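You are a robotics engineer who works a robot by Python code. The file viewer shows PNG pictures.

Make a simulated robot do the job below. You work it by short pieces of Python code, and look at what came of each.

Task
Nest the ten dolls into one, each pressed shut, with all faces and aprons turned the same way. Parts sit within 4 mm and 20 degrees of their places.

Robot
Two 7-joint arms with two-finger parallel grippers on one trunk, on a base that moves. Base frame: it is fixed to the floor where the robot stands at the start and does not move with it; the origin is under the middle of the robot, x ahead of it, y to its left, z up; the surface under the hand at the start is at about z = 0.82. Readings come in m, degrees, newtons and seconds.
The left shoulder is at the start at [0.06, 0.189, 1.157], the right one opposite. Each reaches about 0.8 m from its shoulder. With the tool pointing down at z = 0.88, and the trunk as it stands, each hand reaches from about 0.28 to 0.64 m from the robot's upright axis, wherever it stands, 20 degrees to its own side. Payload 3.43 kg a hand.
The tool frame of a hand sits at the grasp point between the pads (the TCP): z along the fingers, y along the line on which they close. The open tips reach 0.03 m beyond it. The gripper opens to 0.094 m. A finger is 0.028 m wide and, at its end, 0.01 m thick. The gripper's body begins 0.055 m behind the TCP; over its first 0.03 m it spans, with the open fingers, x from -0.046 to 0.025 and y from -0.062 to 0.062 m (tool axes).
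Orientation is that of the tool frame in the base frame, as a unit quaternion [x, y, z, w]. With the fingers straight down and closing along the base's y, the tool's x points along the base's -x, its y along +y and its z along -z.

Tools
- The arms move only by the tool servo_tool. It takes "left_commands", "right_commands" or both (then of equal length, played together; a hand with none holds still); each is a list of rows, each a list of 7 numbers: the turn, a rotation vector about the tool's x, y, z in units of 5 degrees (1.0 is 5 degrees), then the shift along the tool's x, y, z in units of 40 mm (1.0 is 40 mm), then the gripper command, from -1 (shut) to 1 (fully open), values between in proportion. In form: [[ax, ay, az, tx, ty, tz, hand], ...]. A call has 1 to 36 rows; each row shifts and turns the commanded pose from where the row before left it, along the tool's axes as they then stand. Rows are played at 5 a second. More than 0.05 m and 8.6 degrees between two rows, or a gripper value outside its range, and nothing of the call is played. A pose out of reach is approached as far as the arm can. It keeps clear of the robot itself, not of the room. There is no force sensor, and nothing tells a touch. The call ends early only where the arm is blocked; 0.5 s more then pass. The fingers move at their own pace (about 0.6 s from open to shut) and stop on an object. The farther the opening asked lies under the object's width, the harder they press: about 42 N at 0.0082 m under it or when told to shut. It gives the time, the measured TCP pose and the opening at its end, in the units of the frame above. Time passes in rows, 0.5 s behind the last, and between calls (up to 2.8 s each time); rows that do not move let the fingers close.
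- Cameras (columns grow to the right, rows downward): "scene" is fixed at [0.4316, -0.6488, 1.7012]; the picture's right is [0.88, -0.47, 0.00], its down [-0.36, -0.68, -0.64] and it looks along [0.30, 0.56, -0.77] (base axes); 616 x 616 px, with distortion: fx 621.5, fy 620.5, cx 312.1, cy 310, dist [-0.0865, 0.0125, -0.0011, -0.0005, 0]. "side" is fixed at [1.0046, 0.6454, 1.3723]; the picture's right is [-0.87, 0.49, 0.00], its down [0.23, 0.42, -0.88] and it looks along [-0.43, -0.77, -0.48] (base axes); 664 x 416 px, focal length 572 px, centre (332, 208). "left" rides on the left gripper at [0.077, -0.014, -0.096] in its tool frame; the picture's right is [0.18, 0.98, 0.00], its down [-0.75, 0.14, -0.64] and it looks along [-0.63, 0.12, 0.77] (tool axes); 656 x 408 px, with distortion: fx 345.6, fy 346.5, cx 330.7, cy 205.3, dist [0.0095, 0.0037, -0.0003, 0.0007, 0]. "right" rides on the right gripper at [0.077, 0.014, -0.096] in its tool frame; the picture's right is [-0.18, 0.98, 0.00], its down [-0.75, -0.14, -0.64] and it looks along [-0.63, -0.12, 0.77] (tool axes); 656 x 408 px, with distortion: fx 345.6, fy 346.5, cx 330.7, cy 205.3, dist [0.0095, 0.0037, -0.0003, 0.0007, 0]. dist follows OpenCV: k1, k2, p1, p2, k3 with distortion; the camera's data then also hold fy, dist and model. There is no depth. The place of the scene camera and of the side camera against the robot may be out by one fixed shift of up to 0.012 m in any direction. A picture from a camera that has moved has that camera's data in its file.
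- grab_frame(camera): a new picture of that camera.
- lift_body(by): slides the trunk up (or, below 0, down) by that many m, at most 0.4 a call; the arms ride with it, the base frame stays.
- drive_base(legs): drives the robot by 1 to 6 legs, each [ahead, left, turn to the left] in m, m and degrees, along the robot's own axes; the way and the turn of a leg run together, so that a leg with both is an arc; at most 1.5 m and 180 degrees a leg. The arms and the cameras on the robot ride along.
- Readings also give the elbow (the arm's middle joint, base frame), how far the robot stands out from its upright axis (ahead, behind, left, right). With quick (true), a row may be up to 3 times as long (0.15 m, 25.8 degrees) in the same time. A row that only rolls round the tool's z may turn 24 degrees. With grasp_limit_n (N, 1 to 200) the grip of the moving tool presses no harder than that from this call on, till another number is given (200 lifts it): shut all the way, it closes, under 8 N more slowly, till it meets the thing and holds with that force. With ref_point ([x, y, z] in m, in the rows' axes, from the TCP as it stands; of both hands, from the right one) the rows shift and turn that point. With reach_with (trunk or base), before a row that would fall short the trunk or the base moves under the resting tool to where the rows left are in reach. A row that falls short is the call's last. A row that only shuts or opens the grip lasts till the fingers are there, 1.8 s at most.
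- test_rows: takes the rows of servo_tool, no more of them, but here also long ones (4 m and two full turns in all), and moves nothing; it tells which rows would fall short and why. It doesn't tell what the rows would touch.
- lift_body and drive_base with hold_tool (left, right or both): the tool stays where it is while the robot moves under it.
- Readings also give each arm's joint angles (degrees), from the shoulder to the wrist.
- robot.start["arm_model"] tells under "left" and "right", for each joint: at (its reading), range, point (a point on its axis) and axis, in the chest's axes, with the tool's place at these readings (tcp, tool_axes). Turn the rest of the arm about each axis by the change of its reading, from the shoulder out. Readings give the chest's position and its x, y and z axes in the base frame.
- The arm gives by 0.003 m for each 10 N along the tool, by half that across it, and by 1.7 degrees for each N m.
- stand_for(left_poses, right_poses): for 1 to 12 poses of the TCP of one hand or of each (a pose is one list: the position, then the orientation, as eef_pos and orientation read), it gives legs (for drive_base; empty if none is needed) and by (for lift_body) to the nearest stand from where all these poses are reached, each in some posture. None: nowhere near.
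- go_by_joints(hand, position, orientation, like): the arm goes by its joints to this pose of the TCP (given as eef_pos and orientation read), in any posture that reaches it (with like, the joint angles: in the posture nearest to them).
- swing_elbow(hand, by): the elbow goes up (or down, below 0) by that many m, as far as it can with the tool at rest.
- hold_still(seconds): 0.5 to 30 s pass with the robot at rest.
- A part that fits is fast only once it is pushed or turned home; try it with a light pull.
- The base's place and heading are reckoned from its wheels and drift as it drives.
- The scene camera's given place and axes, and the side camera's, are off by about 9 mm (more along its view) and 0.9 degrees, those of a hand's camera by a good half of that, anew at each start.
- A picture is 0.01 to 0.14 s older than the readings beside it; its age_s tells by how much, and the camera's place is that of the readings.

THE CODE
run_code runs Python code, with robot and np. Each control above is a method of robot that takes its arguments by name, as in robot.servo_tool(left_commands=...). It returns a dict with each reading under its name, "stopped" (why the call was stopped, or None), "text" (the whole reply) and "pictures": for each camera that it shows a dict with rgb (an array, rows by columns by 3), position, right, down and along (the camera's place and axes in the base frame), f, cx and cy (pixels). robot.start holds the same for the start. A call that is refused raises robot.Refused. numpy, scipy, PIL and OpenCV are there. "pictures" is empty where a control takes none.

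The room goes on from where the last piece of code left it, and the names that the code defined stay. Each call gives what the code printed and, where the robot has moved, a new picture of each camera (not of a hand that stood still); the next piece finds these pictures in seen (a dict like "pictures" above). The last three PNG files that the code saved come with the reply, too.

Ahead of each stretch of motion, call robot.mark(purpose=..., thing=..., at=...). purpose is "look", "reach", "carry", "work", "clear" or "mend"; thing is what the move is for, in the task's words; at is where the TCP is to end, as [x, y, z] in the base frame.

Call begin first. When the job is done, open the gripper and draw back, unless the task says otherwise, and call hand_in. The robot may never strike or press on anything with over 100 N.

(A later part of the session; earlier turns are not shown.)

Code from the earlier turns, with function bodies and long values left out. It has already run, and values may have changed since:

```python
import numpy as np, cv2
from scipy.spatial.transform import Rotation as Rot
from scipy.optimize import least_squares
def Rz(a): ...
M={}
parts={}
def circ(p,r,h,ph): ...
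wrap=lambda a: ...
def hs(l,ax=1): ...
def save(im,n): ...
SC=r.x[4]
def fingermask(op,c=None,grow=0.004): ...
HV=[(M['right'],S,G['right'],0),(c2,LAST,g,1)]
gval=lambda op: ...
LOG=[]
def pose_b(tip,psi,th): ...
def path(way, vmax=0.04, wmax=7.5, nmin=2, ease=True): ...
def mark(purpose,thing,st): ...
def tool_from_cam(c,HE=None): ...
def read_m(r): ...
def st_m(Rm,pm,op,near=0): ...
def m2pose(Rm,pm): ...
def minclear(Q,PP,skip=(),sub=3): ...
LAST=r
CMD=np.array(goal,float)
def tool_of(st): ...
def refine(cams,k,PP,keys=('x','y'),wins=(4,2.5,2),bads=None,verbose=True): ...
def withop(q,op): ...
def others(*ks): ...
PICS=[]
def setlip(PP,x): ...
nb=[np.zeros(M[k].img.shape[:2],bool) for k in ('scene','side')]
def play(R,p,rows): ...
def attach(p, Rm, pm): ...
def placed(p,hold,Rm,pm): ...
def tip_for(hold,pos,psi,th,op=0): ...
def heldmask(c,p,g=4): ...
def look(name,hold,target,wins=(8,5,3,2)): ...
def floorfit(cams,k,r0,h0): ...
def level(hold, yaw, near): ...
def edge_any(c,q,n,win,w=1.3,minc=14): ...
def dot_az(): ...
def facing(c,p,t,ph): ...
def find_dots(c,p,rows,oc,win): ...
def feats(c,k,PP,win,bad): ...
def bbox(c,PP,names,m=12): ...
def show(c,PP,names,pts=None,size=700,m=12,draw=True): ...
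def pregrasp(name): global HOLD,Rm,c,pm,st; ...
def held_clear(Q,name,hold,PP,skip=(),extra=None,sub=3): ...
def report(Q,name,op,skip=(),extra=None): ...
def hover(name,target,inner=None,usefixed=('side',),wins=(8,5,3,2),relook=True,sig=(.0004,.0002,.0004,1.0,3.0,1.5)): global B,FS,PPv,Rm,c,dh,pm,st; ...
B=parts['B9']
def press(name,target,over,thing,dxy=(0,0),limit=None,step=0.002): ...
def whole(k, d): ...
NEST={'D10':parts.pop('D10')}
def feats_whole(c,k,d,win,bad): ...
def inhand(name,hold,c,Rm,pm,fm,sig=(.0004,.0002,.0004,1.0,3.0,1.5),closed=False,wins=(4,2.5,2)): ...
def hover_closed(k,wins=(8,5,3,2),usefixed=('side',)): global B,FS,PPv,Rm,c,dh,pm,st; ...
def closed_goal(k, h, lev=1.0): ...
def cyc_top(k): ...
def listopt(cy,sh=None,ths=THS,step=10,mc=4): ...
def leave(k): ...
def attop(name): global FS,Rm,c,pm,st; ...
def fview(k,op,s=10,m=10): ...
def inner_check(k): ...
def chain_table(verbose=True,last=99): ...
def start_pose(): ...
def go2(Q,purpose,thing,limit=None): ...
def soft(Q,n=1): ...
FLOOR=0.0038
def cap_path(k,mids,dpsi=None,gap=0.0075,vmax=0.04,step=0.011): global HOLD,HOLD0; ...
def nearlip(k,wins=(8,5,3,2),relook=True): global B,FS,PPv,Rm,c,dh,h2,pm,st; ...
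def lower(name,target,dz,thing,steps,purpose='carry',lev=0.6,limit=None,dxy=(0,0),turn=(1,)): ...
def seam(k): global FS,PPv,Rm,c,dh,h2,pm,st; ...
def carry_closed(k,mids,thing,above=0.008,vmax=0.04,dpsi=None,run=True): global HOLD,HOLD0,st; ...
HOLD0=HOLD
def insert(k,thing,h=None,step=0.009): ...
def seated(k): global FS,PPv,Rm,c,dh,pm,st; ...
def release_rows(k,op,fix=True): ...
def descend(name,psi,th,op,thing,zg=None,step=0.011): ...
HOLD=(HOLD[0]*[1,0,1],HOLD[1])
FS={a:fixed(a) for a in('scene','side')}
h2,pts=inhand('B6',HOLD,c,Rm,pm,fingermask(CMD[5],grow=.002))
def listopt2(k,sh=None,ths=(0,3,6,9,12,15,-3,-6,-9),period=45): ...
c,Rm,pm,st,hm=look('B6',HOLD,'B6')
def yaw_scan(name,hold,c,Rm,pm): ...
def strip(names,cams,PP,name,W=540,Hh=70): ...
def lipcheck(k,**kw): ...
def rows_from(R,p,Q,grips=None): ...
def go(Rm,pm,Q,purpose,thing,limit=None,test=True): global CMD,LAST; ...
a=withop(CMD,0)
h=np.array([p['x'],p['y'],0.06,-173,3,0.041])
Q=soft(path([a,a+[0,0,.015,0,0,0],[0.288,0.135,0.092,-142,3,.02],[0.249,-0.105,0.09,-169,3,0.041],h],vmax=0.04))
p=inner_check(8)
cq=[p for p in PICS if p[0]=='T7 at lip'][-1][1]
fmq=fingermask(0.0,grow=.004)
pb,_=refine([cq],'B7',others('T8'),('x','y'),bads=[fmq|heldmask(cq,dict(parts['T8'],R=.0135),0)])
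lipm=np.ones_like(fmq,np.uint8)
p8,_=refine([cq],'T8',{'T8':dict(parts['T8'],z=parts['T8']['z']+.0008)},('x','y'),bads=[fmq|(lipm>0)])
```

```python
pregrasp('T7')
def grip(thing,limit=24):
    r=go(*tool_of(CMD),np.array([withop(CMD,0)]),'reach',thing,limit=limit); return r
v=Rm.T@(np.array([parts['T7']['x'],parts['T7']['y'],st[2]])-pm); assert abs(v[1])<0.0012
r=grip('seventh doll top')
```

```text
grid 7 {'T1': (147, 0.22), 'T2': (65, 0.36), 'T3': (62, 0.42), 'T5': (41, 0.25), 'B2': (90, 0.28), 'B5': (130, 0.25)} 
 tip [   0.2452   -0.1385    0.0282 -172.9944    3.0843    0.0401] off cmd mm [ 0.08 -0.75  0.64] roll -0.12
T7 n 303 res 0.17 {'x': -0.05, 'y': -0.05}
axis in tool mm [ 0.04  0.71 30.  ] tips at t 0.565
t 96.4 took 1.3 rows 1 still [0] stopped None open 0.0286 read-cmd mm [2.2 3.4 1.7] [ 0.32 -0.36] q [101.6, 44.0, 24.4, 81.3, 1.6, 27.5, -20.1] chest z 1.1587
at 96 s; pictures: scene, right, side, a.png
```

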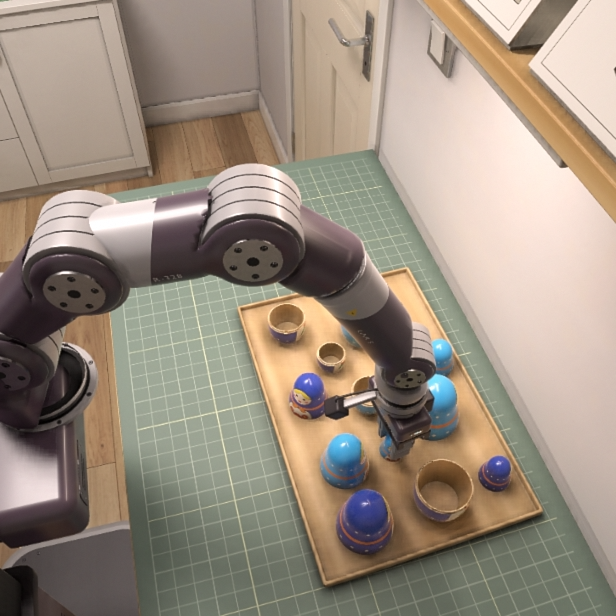

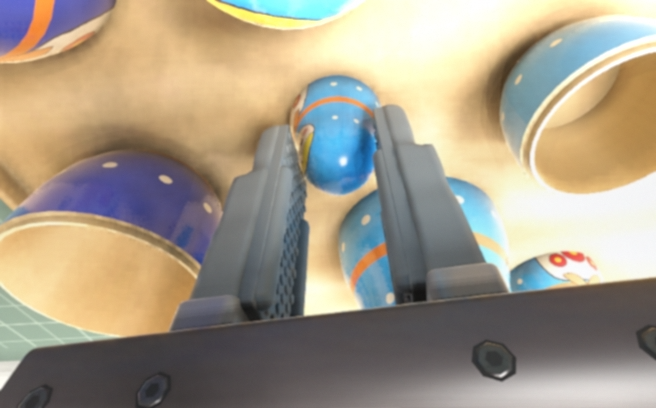

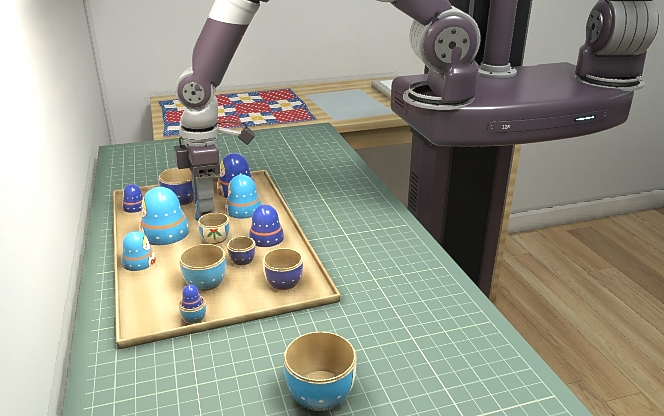

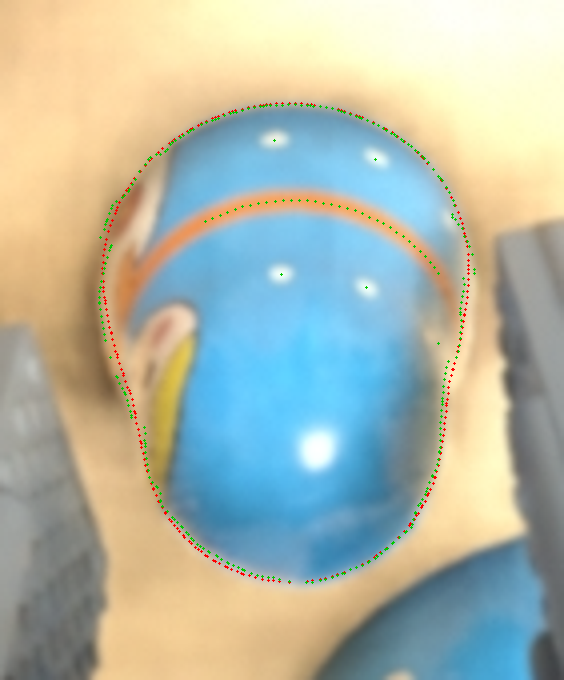

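```python
def postgrasp(name):
    global c,Rm,pm,st,HOLD
    c,Rm,pm,st,_=look(name,HOLD,name); HOLD=(HOLD[0]*[1,0,1],HOLD[1]); yaw_scan(name,HOLD,c,Rm,pm)
    h2,pts=inhand(name,HOLD,c,Rm,pm,fingermask(CMD[5],grow=.002),sig=(.0006,.0003,.0003,1,1.5,3)); d=placed(parts[name],h2,Rm,pm)
    print('base over table mm',round((d['z']-parts[name]['z'])*1e3,2),'tilt',np.degrees([d['ax'],d['ay']]).round(1),'yaw',round(d['yaw'],1))
    save(show(c,{name:d},[name],pts,m=20),'a.png'); HOLD=h2
postgrasp('T7')
def cap_path(k,mids,dpsi=None,gap=0.0065,vmax=0.04,step=0.011):
    global HOLD,HOLD0
    name='T%d'%k; B=parts['B%d'%k]; HOLD0=HOLD
    d=wrap(B['yaw']-parts[name]['yaw']) if dpsi is None else dpsi
    psi,th,roll=level(HOLD,B['yaw'],st[3]+d); th=st[4]+.6*(th-st[4]); a=withop(st,0); inner=parts['T%d'%(k+1)]; ztop=inner['z']+inner['H']
    g=tip_for(HOLD,[B['x'],B['y'],B['z']+B['H']+gap],psi,th); h=tip_for(HOLD,[B['x'],B['y'],ztop+0.005],psi,th)
    way=[a,a+[0,0,.022,0,0,0]]+[[u,v,z,a[3]+s*(psi-a[3]),th,0] for u,v,z,s in mids]+[h]
    D=h[2]-g[2]; n=max(2,int(np.ceil((D-.0055)/step))); zs=np.r_[np.linspace(D,0.0055,n+1)[1:],0.0015,0]
    Q=np.vstack([path(way,vmax=vmax),[g+[0,0,z,0,0,0] for z in zs]]); Qc=Q.copy(); Qc[:,5]=1.5*parts[name]['R']
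    print('rows',len(Q),'hand',minclear(Qc,parts,(name,'T%d'%(k+1))),'held',held_clear(Qc,name,HOLD,parts,('B%d'%k,'T%d'%(k+1))))
    zb=Q[:,2]-(h[2]-ztop-0.005); off=np.hypot(Q[:,0]-g[0],Q[:,1]-g[1]); print('base over inner top, offset, psi left',[(int((z-ztop)*1e3),int(o*1e3),int(psi-q)) for z,o,q in list(zip(zb,off,Q[:,3]))[-len(zs)-5:]])
    return Q
Q=cap_path(7,[(0.248,-0.11,0.088,0.15),(0.288,0.135,0.104,0.9)])
r=go2(Q,'carry','seventh doll top')
```

```text
grid 7 {'T1': (117, 0.22), 'T2': (62, 0.39), 'T3': (60, 0.51), 'T5': (70, 0.19), 'B2': (101, 0.26), 'B5': (130, 0.2)} 
 tip [   0.2455   -0.1389    0.028  -173.039     2.8279    0.0286] off cmd mm [ 0.45 -1.12  0.45] roll -0.17
turn-in-grip candidates [(-1, 119)]
T7 in hand: n 180 res 0.04 shift mm [-0.64  0.13 -0.02] turn deg [-0.07 -0.08  0.32]
base over table mm -0.14 tilt [0.  0.2] yaw -106.2
rows 17 hand (np.float64(0.024228753781973675), 'B7') held (np.float64(0.021421573532459347), 'B5')
base over inner top, offset, psi left [(17, 105, 10), (17, 69, 6), (18, 34, 3), (10, 10, 1), (5, 0, 0), (-3, 0, 0), (-11, 0, 0), (-20, 0, 0), (-24, 0, 0), (-25, 0, 0)]
Traceback (most recent call last):
  File "code100", line 22, in <module>
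    r=go2(Q,'carry','seventh doll top')
  File "code67", line 8, in go2
    def go2(Q,purpose,thing,limit=None): return _go(*start_pose(),Q,purpose,thing,limit=limit)
                                                     ~~~~~~~~~~^^
  File "code67", line 4, in start_pose
    Rc,pc=chain_table(False,14); d=(pm+.03*Rm[:,2])-(pc+.03*Rc[:,2]); n=np.linalg.norm(d); k=min(1,0.0012/max(n,1e-9))*0.8
          ~~~~~~~~~~~^^^^^^^^^^
  File "code66", line 5, in chain_table
    R_,p_=play(R_,p_,rows_); ch[r_['time']]=(R_,p_,np.linalg.norm(rows_[-1][3:6])*40,np.linalg.norm(rows_[-2][3:6])*40)
                                                                                                    ~~~~~^^^^
IndexError: list index out of range
at 96 s; pictures: a.png
```

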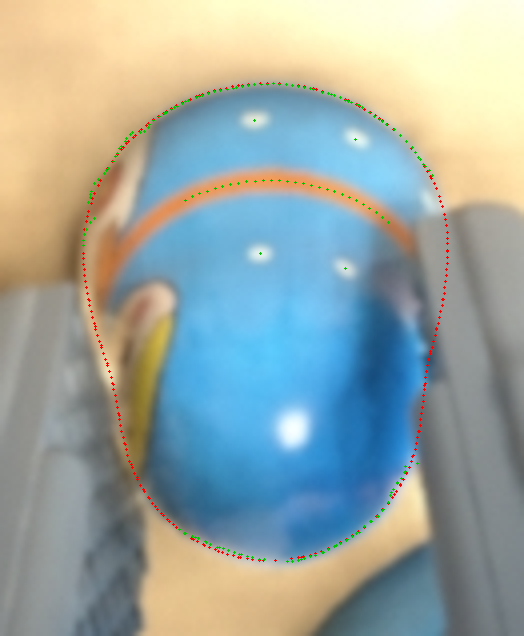

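```python
lipcheck(7)
```

```text
grid 7 {'T1': (117, 0.22), 'T2': (62, 0.39), 'T3': (60, 0.51), 'T5': (70, 0.19), 'B2': (101, 0.26), 'B5': (130, 0.2)} 
 tip [   0.2455   -0.1389    0.028  -173.039     2.8279    0.0286] off cmd mm [ 0.45 -1.12  0.45] roll -0.17
T7 in hand: n 178 res 0.04 shift mm [-0.05  0.02  0.06] turn deg [ 0.01  0.07 -0.06]
B7 seen off mm [0. 0.] []
 held - target mm -48.23 -310.26 base above shoulder -25.35 tilt [0.  0.2] yaws -106.2 -70
turn-in-grip candidates [(0, 126)]
at 96 s; pictures: a.png, b.png
```

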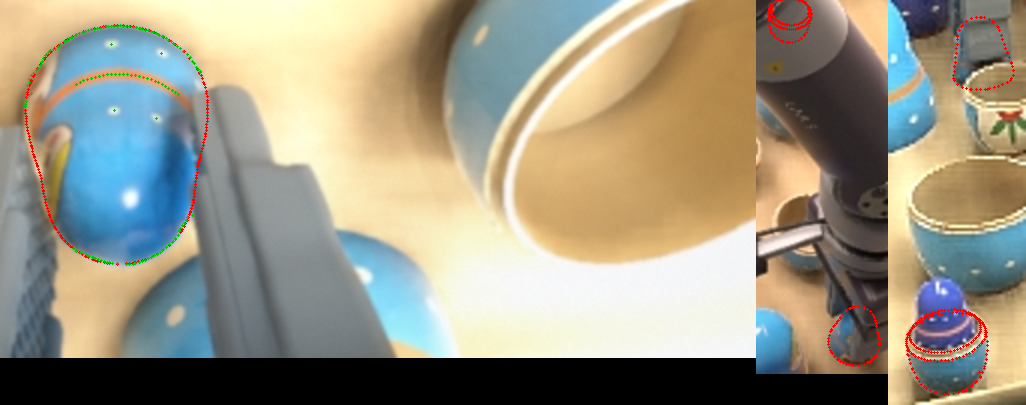

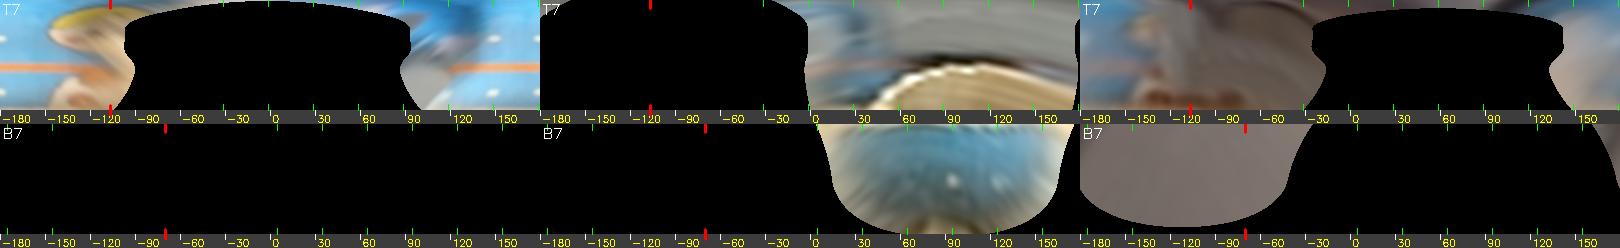

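```python
def chain_table(verbose=True,last=99):
    R_,p_=np.eye(3),np.zeros(3); ch={}
    for rows_,r_,*_q in LOG:
        R_,p_=play(R_,p_,rows_); ch[r_['time']]=(R_,p_)
    D={}
    for tag,cc,s_,_,_,r_ in PICS:
        if r_['time'] in ch: D[r_['time']]=(tag,ch[r_['time']],tool_from_cam(cc))
    D=list(D.values())[-last:]; R0,p0=tool_from_cam(HV[2][0])
    def res(x):
        Ra=Rot.from_rotvec(x[3:6]).as_matrix()@R0; out=[]
        for tag,(Rc,pc),(Rs,ps) in D:
            Rg=Ra@Rc; pg=p0+x[:3]+Ra@pc/SC
            out.append(np.r_[((ps+.03*Rs[:,2])-(pg+.03*Rg[:,2]))*1e3,np.degrees(Rot.from_matrix(Rs@Rg.T).as_rotvec())*4])
        return np.array(out)
    r=least_squares(lambda x:res(x).ravel(),np.zeros(6),loss='soft_l1',f_scale=0.7,x_scale=1e-3); E=res(r.x)
    if verbose:
        for d,e in zip(D,E): print('%-16s'%d[0],e[:3].round(1),(e[3:]/4).round(2))
    Ra=Rot.from_rotvec(r.x[3:6]).as_matrix()@R0
    return Ra@R_,p0+r.x[:3]+Ra@p_/SC
Q=cap_path(7,[(0.248,-0.11,0.088,0.15),(0.288,0.135,0.104,0.9)])
r=go2(Q,'carry','seventh doll top')
```

```text
rows 17 hand (np.float64(0.024228753781973675), 'B7') held (np.float64(0.021421573532459347), 'B5')
base over inner top, offset, psi left [(17, 105, 10), (17, 69, 6), (18, 34, 3), (10, 10, 1), (5, 0, 0), (-3, 0, 0), (-11, 0, 0), (-20, 0, 0), (-24, 0, 0), (-25, 0, 0)]
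seen - chain mm [ 0.14 -0.83  0.79]
t 100.7 took 4.3 rows 17 still [] stopped None open 0.0286 read-cmd mm [-2.2  5.7  1.3] [0.41 0.08] q [65.9, 57.3, 13.2, 60.0, 1.5, 46.6, -20.3] chest z 1.1594
at 101 s; pictures: scene, right, side
```

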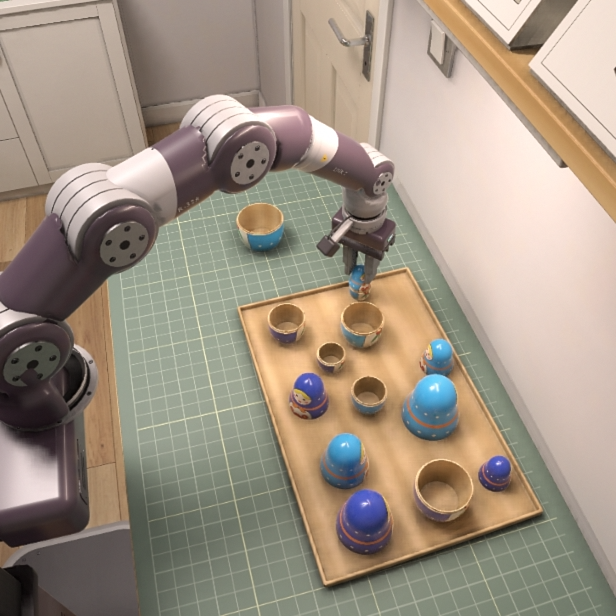

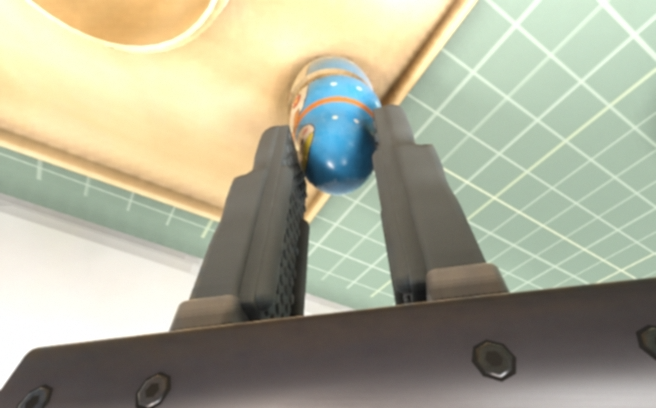

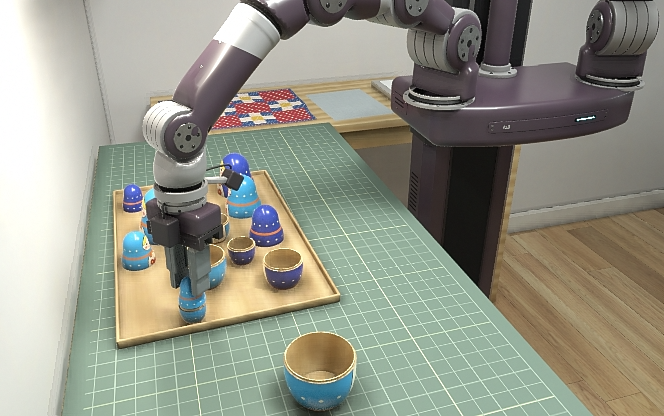

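```python
lipcheck(7)
```

```text
grid 233 {'B3': (42, 0.16)} 
 tip [   0.2932    0.1724    0.0602 -136.6998    2.9922    0.0286] off cmd mm [-0.79  1.38  0.45] roll 0.22
T7 in hand: n 174 res 0.05 shift mm [-0.04 -0.01  0.12] turn deg [0.12 0.07 0.18]
B7 seen off mm [-0.13 -0.33] [24, 69]
 held - target mm -0.79 1.42 base above shoulder 6.83 tilt [0.2 0.3] yaws -70.0 -70
turn-in-grip candidates [(0, 137)]
at 101 s; pictures: a.png, b.png
```

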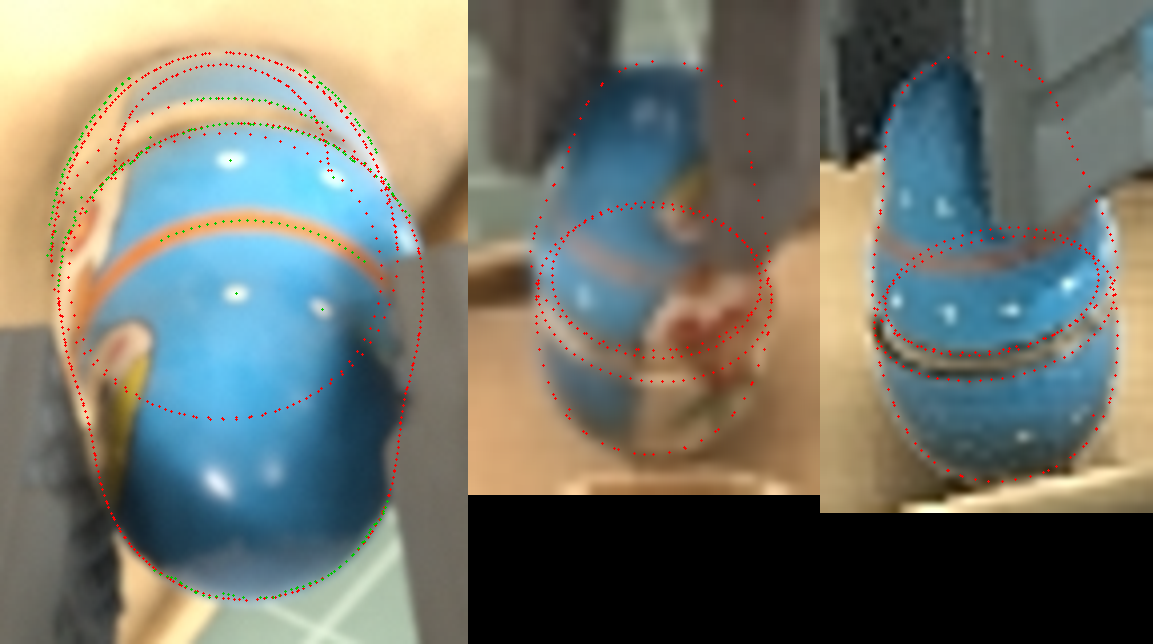

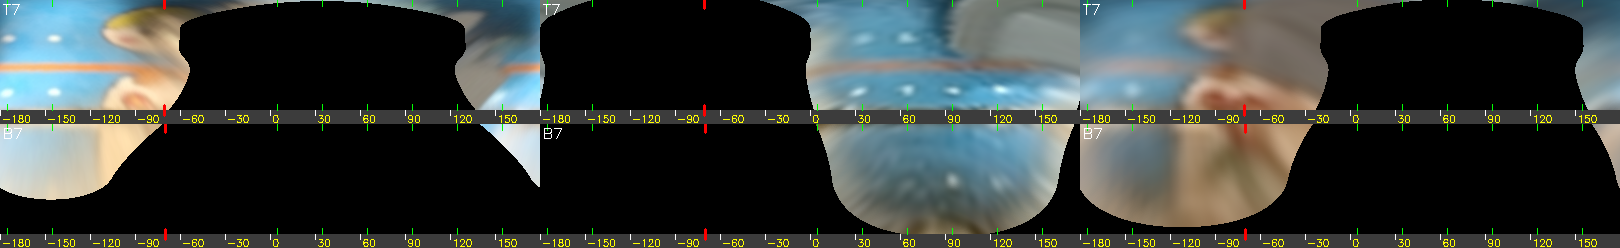

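```python
HOLD=h2; parts['B7'].update(x=(B['x']+parts['B7']['x'])/2,y=(B['y']+parts['B7']['y'])/2)
r=lower('T7','B7',0.005,'seventh doll top',(.5,0))
```

```text
goal [   0.2939    0.1709    0.0584 -136.638     3.0388    0.    ] move mm [ 0.65 -1.54 -1.83]
seen - chain mm [-0.12  0.5   0.47]
t 101.6 took 0.9 rows 2 still [] stopped None open 0.0286 read-cmd mm [-0.2  2.8  3. ] [ 0.35 -0.02] q [66.1, 57.0, 13.5, 60.4, 1.1, 46.0, -20.1] chest z 1.1594
at 102 s; pictures: scene, side
```

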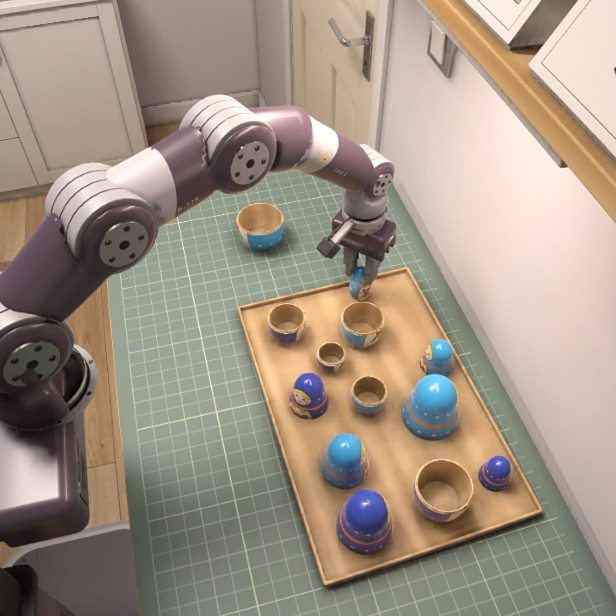

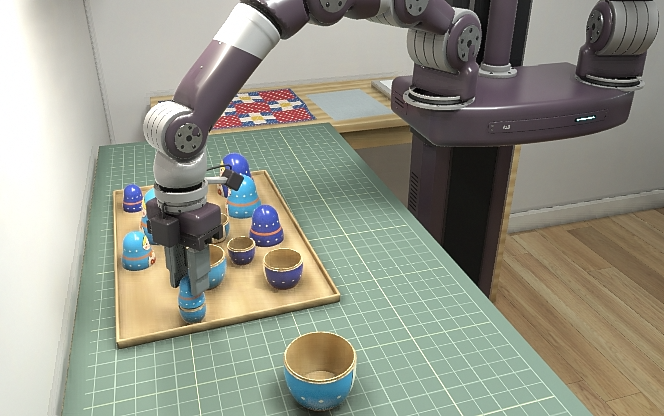

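```python
nearlip(7); Rc,pc=chain_table(False,14); print('seen - chain',((pm+.03*Rm[:,2])-(pc+.03*Rc[:,2]))*1e3)
```

```text
grid 213 {'B3': (44, 0.16)} 
 tip [   0.294     0.1698    0.0592 -136.6992    3.1077    0.0286] off cmd mm [ 0.12 -1.09  0.8 ] roll -0.18
T7 in hand: n 171 res 0.05 shift mm [-0.03 -0.04  0.09] turn deg [0.28 0.26 0.27]
B7 seen off mm [-0.11 -0.05] [32, 55]
 held - target mm 0.19 -1.25 base above shoulder 5.83 tilt [-0.3 -0. ] yaws -70.2 -70
seen - chain [ 0.052  -0.6875  0.8568]
at 102 s; pictures: a.png, b.png
```

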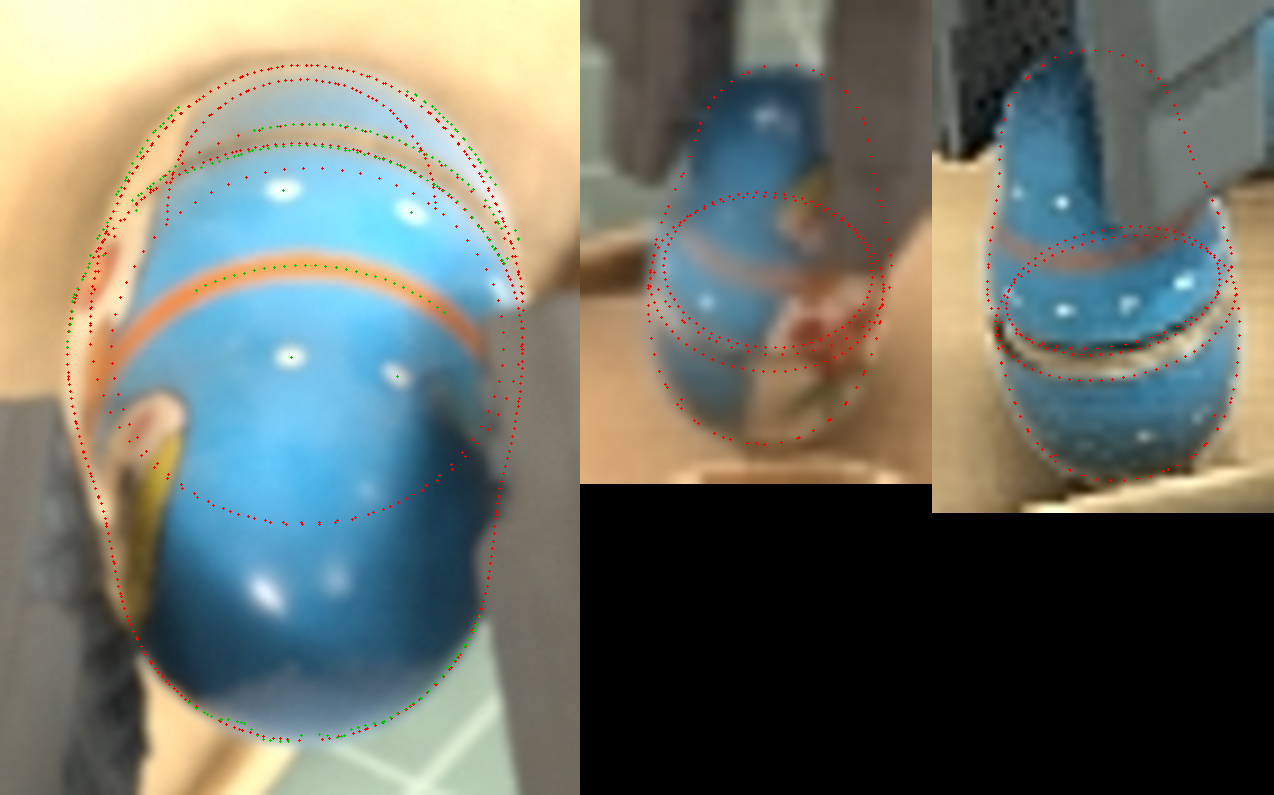

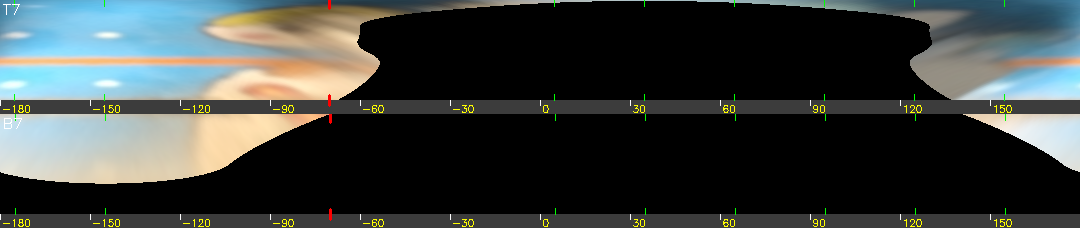

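```python
def press(name,target,over,thing,gain=0.5,step=0.002):
    B=parts[target]; psi,th,roll=level(HOLD,B['yaw'],st[3]); th=st[4]; psi=st[3]+np.clip(psi-st[3],-3,3)*(abs(psi-st[3])>1.5)
    g=tip_for(HOLD,[B['x'],B['y'],B['z']+B['H']-over],psi,th); g[:2]=st[:2]+gain*(g-st)[:2]; d=st[2]-g[2]; n=int(np.ceil(d/step))
    zs=np.r_[d-0.0005,np.linspace(d-0.0005,0,n+1)[1:]]
    Q=np.array([g+[0,0,z,0,0,0] for z in zs]); print('goal',g,'drop mm',round(d*1e3,1),'xy mm',((g-st)[:2]*1e3).round(2))
    return go(Rm,pm,Q,'work',thing)
HOLD=h2; r=press('T7','B7',0.004,'seventh doll top',gain=0.45)
```

```text
goal [   0.2939    0.1703    0.0493 -136.6992    3.1077    0.    ] drop mm 9.8 xy mm [-0.06  0.54]
t 103.0 took 1.4 rows 6 still [] stopped None open 0.0286 read-cmd mm [-1.3  4.1  5.4] [0.3  0.25] q [66.0, 58.0, 13.6, 59.7, 1.2, 45.4, -20.2] chest z 1.1591
at 103 s; pictures: scene, right, side
```

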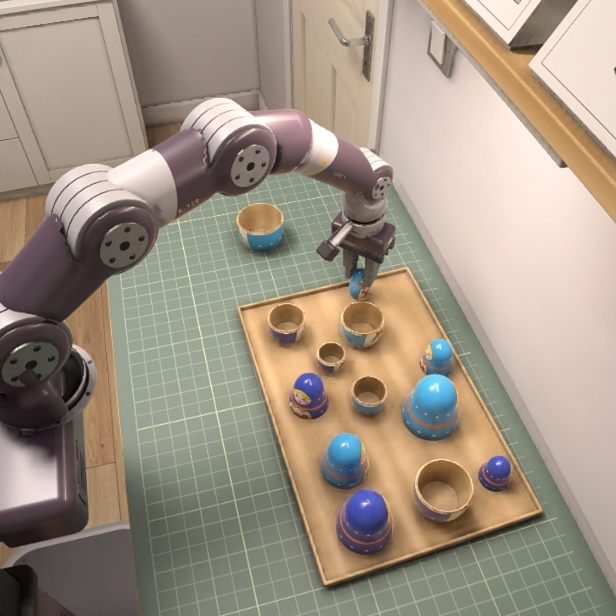

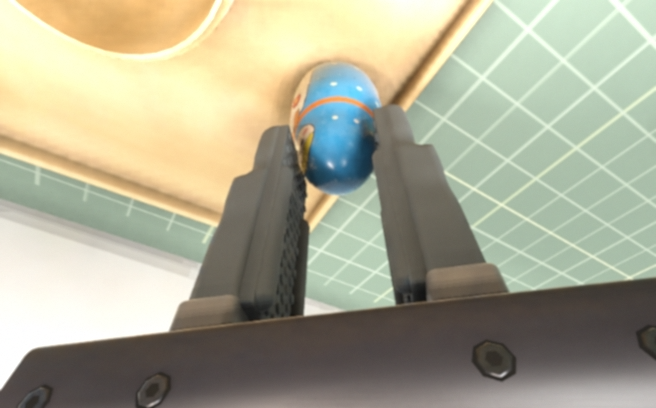

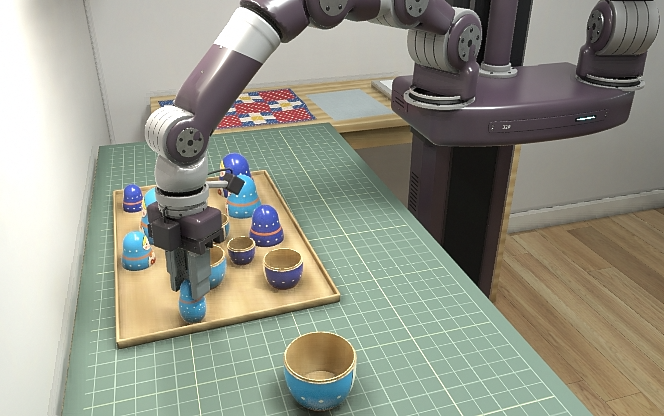

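```python
seam(7)
```

```text
grid 211 {'B3': (46, 0.16)} 
 tip [   0.2939    0.1707    0.0534 -136.6808    3.3522    0.0286] off cmd mm [0.01 0.37 1.02] roll -0.21
T7 in hand: n 225 res 0.07 shift mm [0.   0.01 0.08] turn deg [-0.65  1.78  0.09]
 arm gave mm 4.0 held - target mm -0.5 -0.58 base above shoulder -0.05 tilt [-0.9  1.5] yaws -70.2 -70
at 103 s; pictures: a.png
```

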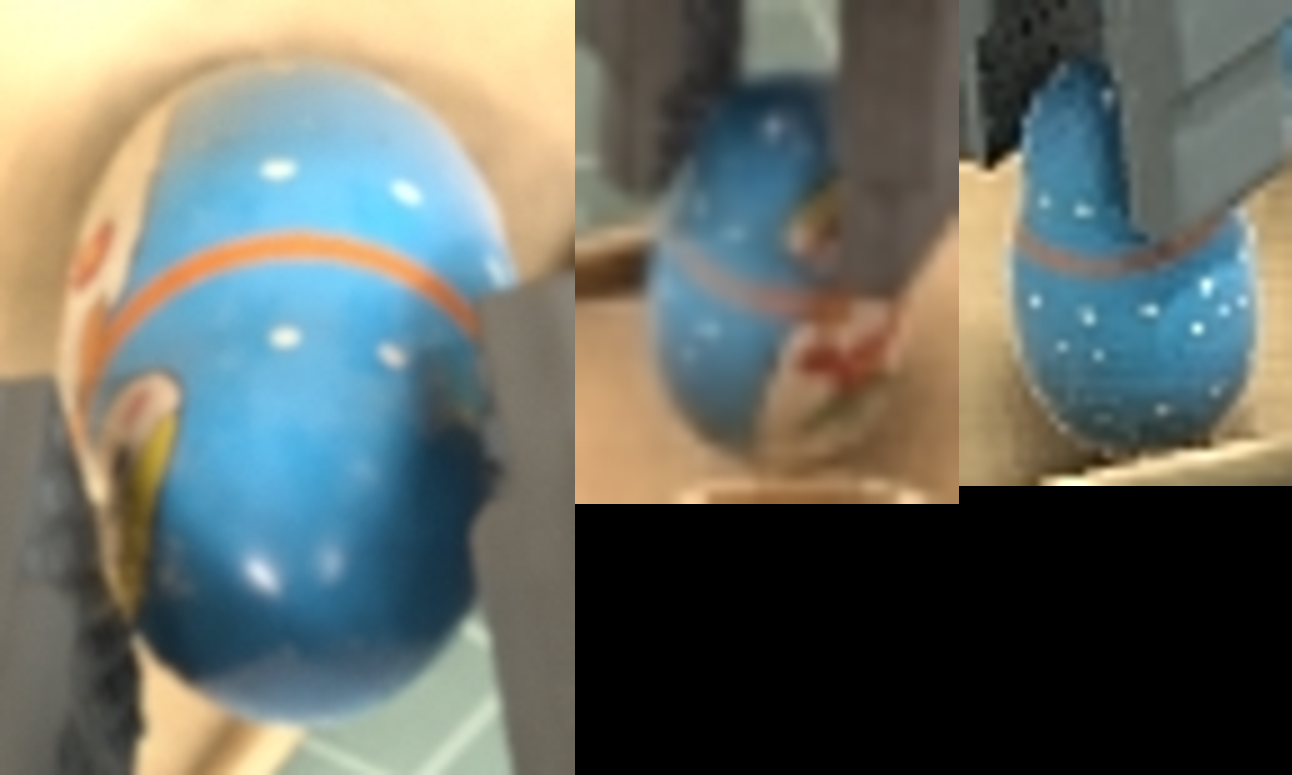

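```python
import inspect
print(st,CMD); print({k:(round(v['x'],4),round(v['y'],4),round(v['z'],4),round(v['yaw'],1)) for k,v in parts.items()}); print(NEST.keys())
_parts=dict(parts); _N=dict(NEST)
HOLD0=HOLD
Q=carry_closed(7,[(0.285,0.158,0.112,0.1),(0.212,0.053,0.116,0.9)],'seventh doll',run=False)
print(Q.round(4))
```

```text
[   0.2939    0.1707    0.0534 -136.6808    3.3522    0.0286] [   0.2939    0.1703    0.0493 -136.6992    3.1077    0.0286]
{'T1': (np.float64(0.3239), np.float64(-0.0983), 0.0047, np.float64(-2.0)), 'T2': (np.float64(0.1684), np.float64(-0.2404), 0.0047, np.float64(-0.9)), 'T3': (np.float64(0.1681), np.float64(-0.1454), 0.0047, np.float64(-16.3)), 'T4': (np.float64(0.1464), np.float64(-0.0235), 0.0047, np.float64(-139.7)), 'T5': (np.float64(0.3717), np.float64(-0.01), 0.0047, np.float64(167.0)), 'T6': (np.float64(0.3778), np.float64(-0.222), 0.0047, np.float64(-15.7)), 'T7': (np.float64(0.245), np.float64(-0.1378), 0.0047, np.float64(-105.9)), 'T8': (np.float64(0.2946), np.float64(0.1708), np.float64(0.0294), -70), 'B1': (np.float64(0.1538), np.float64(0.3617), 0, -179), 'B2': (np.float64(0.2834), np.float64(-0.2328), 0.0047, -54), 'B3': (np.float64(0.2684), np.float64(0.0822), 0.0047, -55), 'B4': (np.float64(0.1461), np.float64(0.1203), 0.0047, -27.5), 'B5': (np.float64(0.2364), np.float64(-0.05), 0.0047, 83), 'B6': (np.float64(0.2005), np.float64(0.0368), 0.0047, -50.4), 'B7': (np.float64(0.2942), np.float64(0.1714), 0.0047, -70)}
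dict_keys(['D10', 'B9', 'T9', 'B8'])
rows 10 hand (np.float64(0.035094393595443876), 'B3') held (np.float64(0.006375772174120144), 'B6')
[[   0.2939    0.1707    0.0564 -136.6808    3.3522    0.    ]
 [   0.2939    0.1707    0.0655 -136.6808    3.3522    0.    ]
 [   0.2938    0.1705    0.0913 -136.6449    3.3522    0.    ]
 [   0.2793    0.1498    0.113  -133.4406    3.3522    0.    ]
 [   0.2583    0.1196    0.1147 -128.7448    3.3522    0.    ]
 [   0.2373    0.0893    0.1155 -124.1196    3.3522    0.    ]
 [   0.2162    0.0591    0.116  -119.7114    3.3522    0.    ]
 [   0.2038    0.0412    0.1056 -117.4801    3.3522    0.    ]
 [   0.2012    0.0377    0.0983 -117.1047    3.3522    0.    ]
 [   0.2002    0.0361    0.0951 -116.9438    3.3522    0.    ]]
at 103 s; pictures: none, as the robot has not moved
```

```python
r=carry_closed(7,[(0.285,0.158,0.112,0.1),(0.212,0.053,0.116,0.9)],'seventh doll')
```

```text
rows 10 hand (np.float64(0.035094393595443876), 'B3') held (np.float64(0.006375772174120144), 'B6')
chain start [0.2939 0.171  0.0485] cmd [0.2939 0.1703 0.0493]
t 105.3 took 2.3 rows 10 still [] stopped None open 0.0286 read-cmd mm [0.7 2.5 1.2] [ 0.15 -0.48] q [79.2, 29.0, 25.6, 93.9, 5.1, 30.0, -56.6] chest z 1.1608
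at 105 s; pictures: scene, right, side
```

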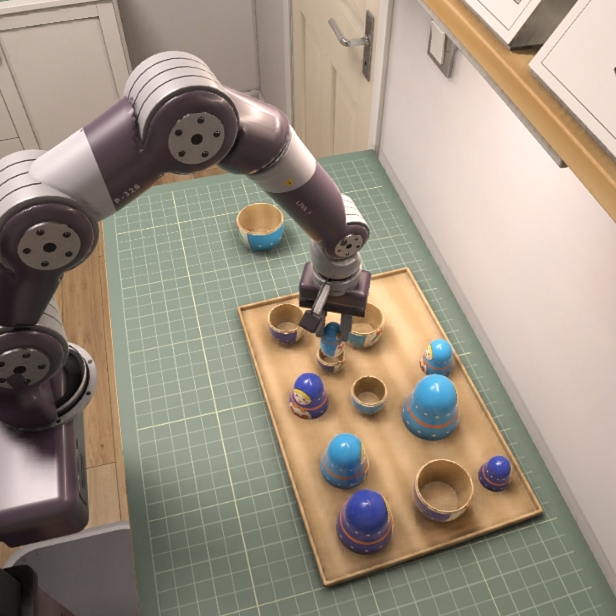

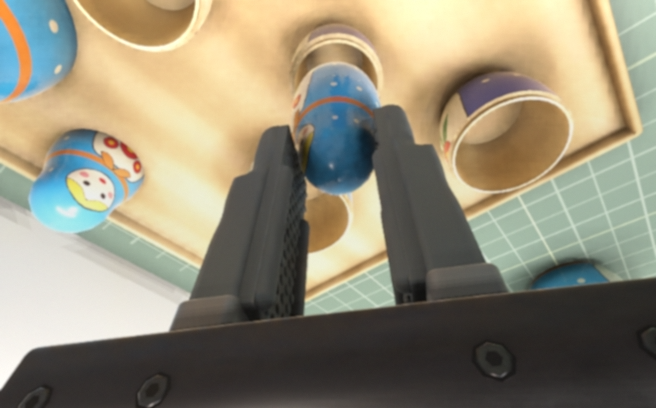

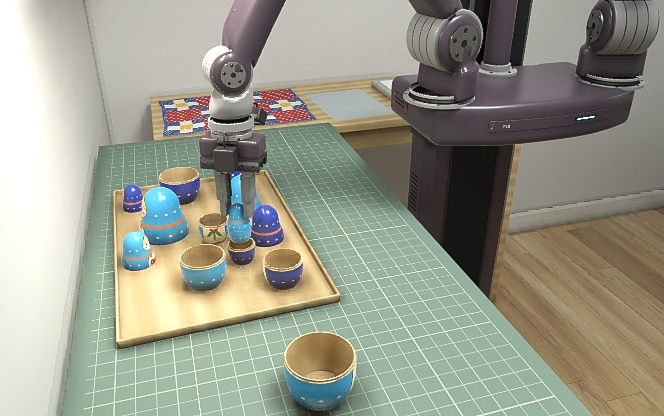

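```python
h2=hover_closed(7)
```

```text
grid 159 {'T1': (127, 0.21), 'T5': (289, 0.25), 'B3': (45, 0.21), 'B4': (121, 0.55), 'B5': (61, 0.62)} 
 tip [   0.2008    0.0353    0.0963 -117.0718    2.8705    0.0286] off cmd mm [ 0.67 -0.81  1.13] roll 0.4
T7 in hand: n 224 res 0.06 shift mm [-0.05  0.05  0.11] turn deg [-0.73  1.14 -0.69]
B6 n 59 res 0.09 {'x': -0.09, 'y': 0.08}
 held - target mm -0.8 -1.55 base above table 42.84 tilt [-0.9  1.6] yaws -49.8 -50.4
at 105 s; pictures: a.png, b.png
```

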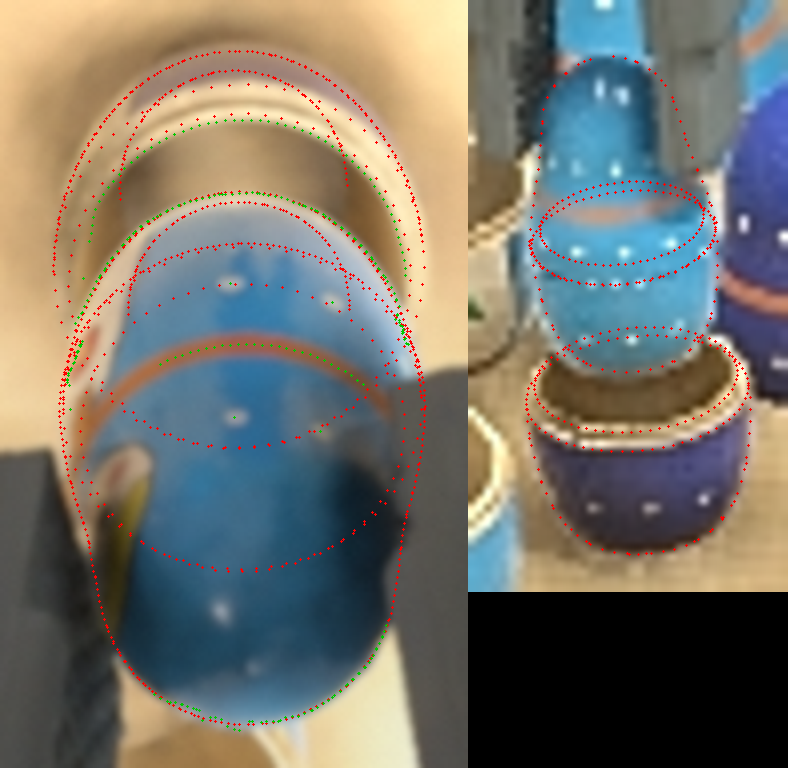

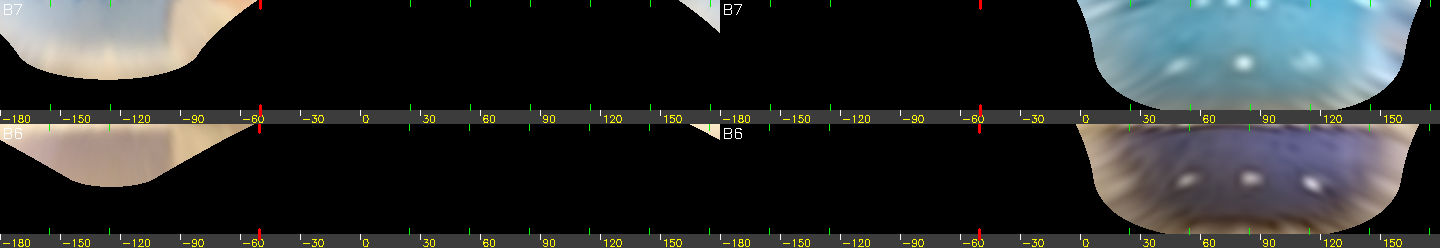

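```python
HOLD=(h2[0],h2[1]@Rz(-1.5)) if 'Rz' in globals() else h2
print(placed(parts['T7'],HOLD,Rm,pm)['yaw'])
parts['B6'].update(x=B['x'],y=B['y'])
```

```text
-51.27825984904828
at 105 s; pictures: none, as the robot has not moved
```

```python
r=insert(7,'seventh doll')
```

```text
goal [   0.2009    0.0364    0.0569 -116.1278    3.7916    0.    ] drop mm 39.3 xy mm [0.05 1.09]
hand (np.float64(0.0159186607624397), 'B6')
seen - chain mm [ 0.42 -1.03  0.59]
t 107.0 took 1.7 rows 7 still [] stopped None open 0.0286 read-cmd mm [-0.4  3.2  1.7] [0.36 0.05] q [79.4, 33.1, 28.2, 92.2, 7.8, 24.2, -60.6] chest z 1.1608
at 107 s; pictures: scene, right, side
```

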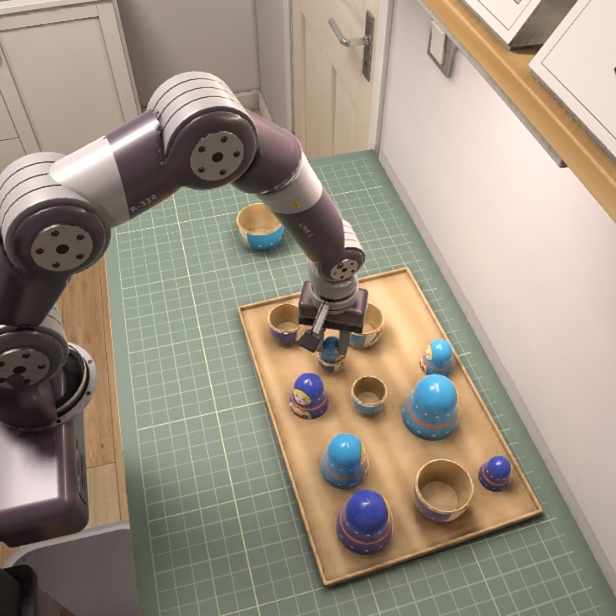

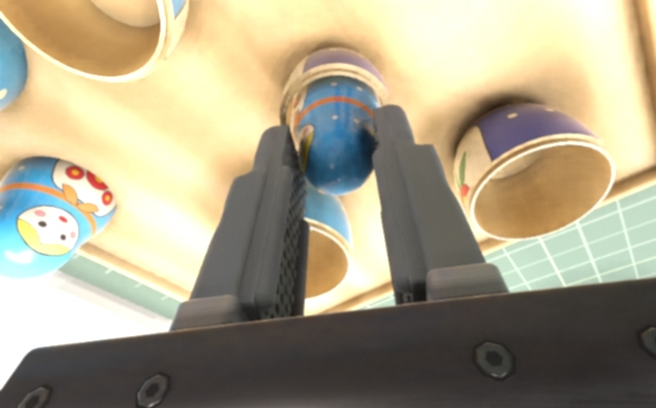

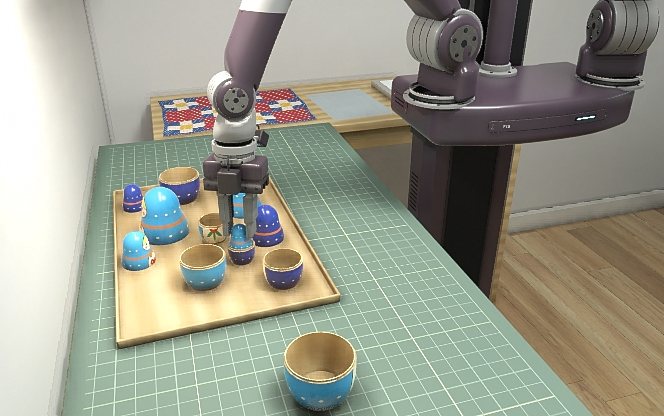

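```python
seated(7); print(FLOOR); listopt2(6)
```

```text
grid 62 {'T1': (47, 0.39), 'T5': (232, 0.24), 'B3': (75, 0.23), 'B4': (128, 0.31), 'B5': (71, 0.5)} 
 tip [   0.2005    0.0366    0.0578 -116.0744    3.8586    0.0286] off cmd mm [-0.39  0.16  0.9 ] roll 0.09
 held - target mm -0.44 0.24 base above table 4.4 tilt [-0.2  0.9] yaws -50.3 -50.4
0.0038
T6 [0, -35, 99]
   141.8 12 [-23, -92, 65] 13/B2 9/B3 18/B5
   -173.2 12 [25, -45, 111] 60/wal 13/B3 18/B5
at 107 s; pictures: a.png
```

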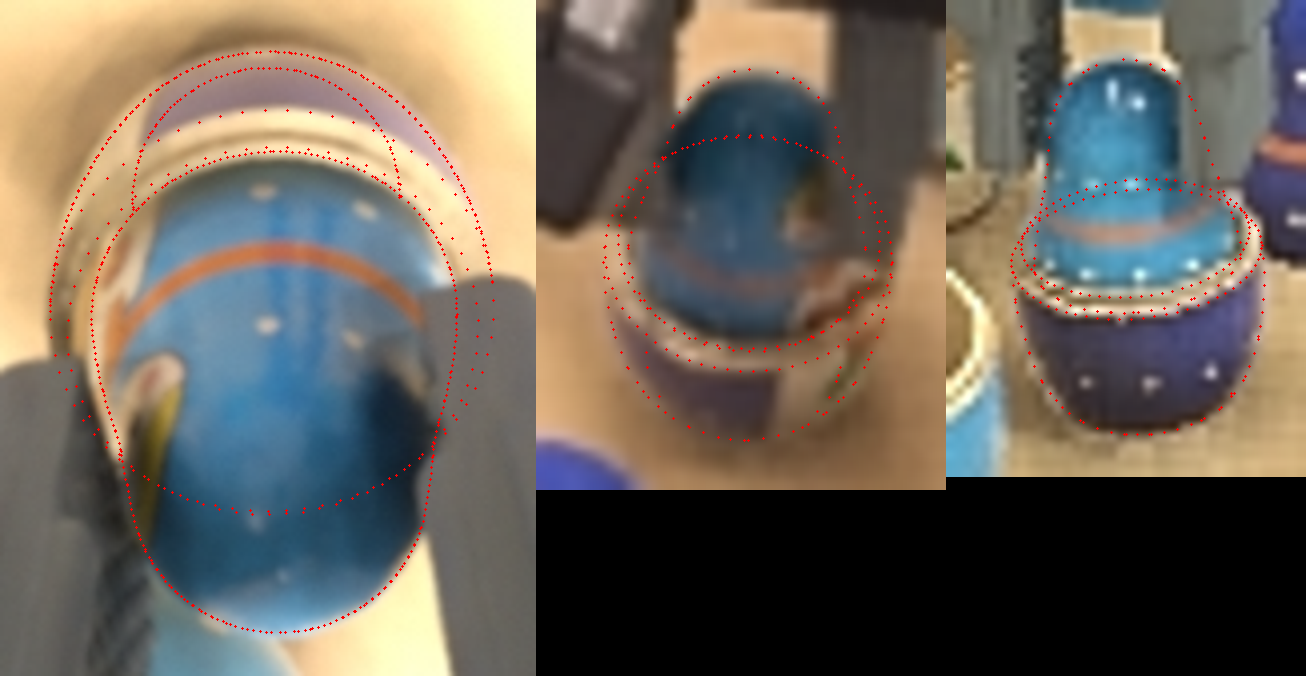

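```python
rows,a=release_rows(7,0.042,fix=False)
leave(7)
p=parts['T6']; psi,th=-173.2,12; op=1.5*p['R']+0.012
h=np.array([p['x'],p['y'],p['z']+p['H']+0.014,psi,th,op])
way=[a,a+[0,0,.032,0,0,0],[0.245,-0.05,0.118,-137,7,op],[0.335,-0.185,0.112,-167,12,op],h]
Q=np.vstack([rows,soft(path(way))]); print(len(Q),Q.round(3)); print(minclear(Q,parts,('T7',)), minclear(Q[3:],parts,('B6',)))
rows_,_=rows_from(*m2pose(Rm,pm),Q); print(robot.test_rows(right_commands=rows_)['text'][:400])
```

```text
14 [[   0.2      0.037    0.058 -116.074    3.859    0.042]
 [   0.2      0.037    0.071 -116.074    3.859    0.042]
 [   0.202    0.033    0.096 -116.959    3.988    0.042]
 [   0.217    0.004    0.11  -124.133    5.049    0.045]
 [   0.232   -0.026    0.116 -131.329    6.128    0.047]
 [   0.249   -0.057    0.118 -138.518    7.247    0.048]
 [   0.267   -0.087    0.118 -145.676    8.553    0.048]
 [   0.286   -0.118    0.117 -152.821    9.929    0.048]
 [   0.307   -0.15     0.115 -159.916   11.207    0.048]
 [   0.331   -0.181    0.113 -166.214   11.98     0.048]
 [   0.356   -0.205    0.098 -170.643   12.       0.048]
 [   0.371   -0.217    0.078 -172.576   12.       0.048]
 [   0.376   -0.221    0.072 -173.013   12.       0.048]
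 [   0.378   -0.222    0.069 -173.2     12.       0.048]]
(np.float64(0.016883566365861306), 'B6') (np.float64(0.021992196612419926), 'T6')
every row is in reach
at 107 s; pictures: scene, side
```

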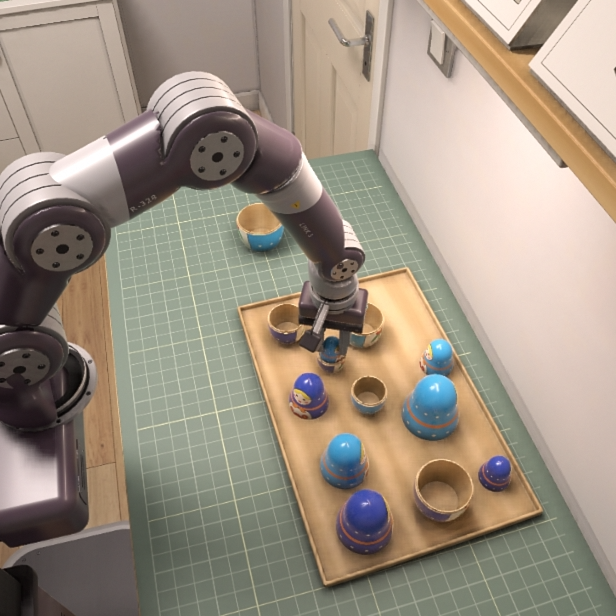

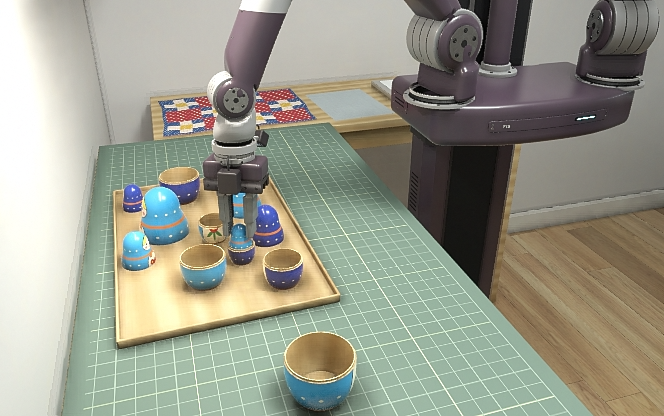

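```python
r=go(Rm,pm,Q,'reach','sixth doll top half')
```

```text
t 111.1 took 4.1 rows 14 still [0] stopped None open 0.0477 read-cmd mm [1.5 5.3 1.4] [0.48 0.06] q [108.6, 65.1, 8.3, 50.1, 7.4, 45.8, -30.3] chest z 1.161
at 111 s; pictures: scene, right, side
```

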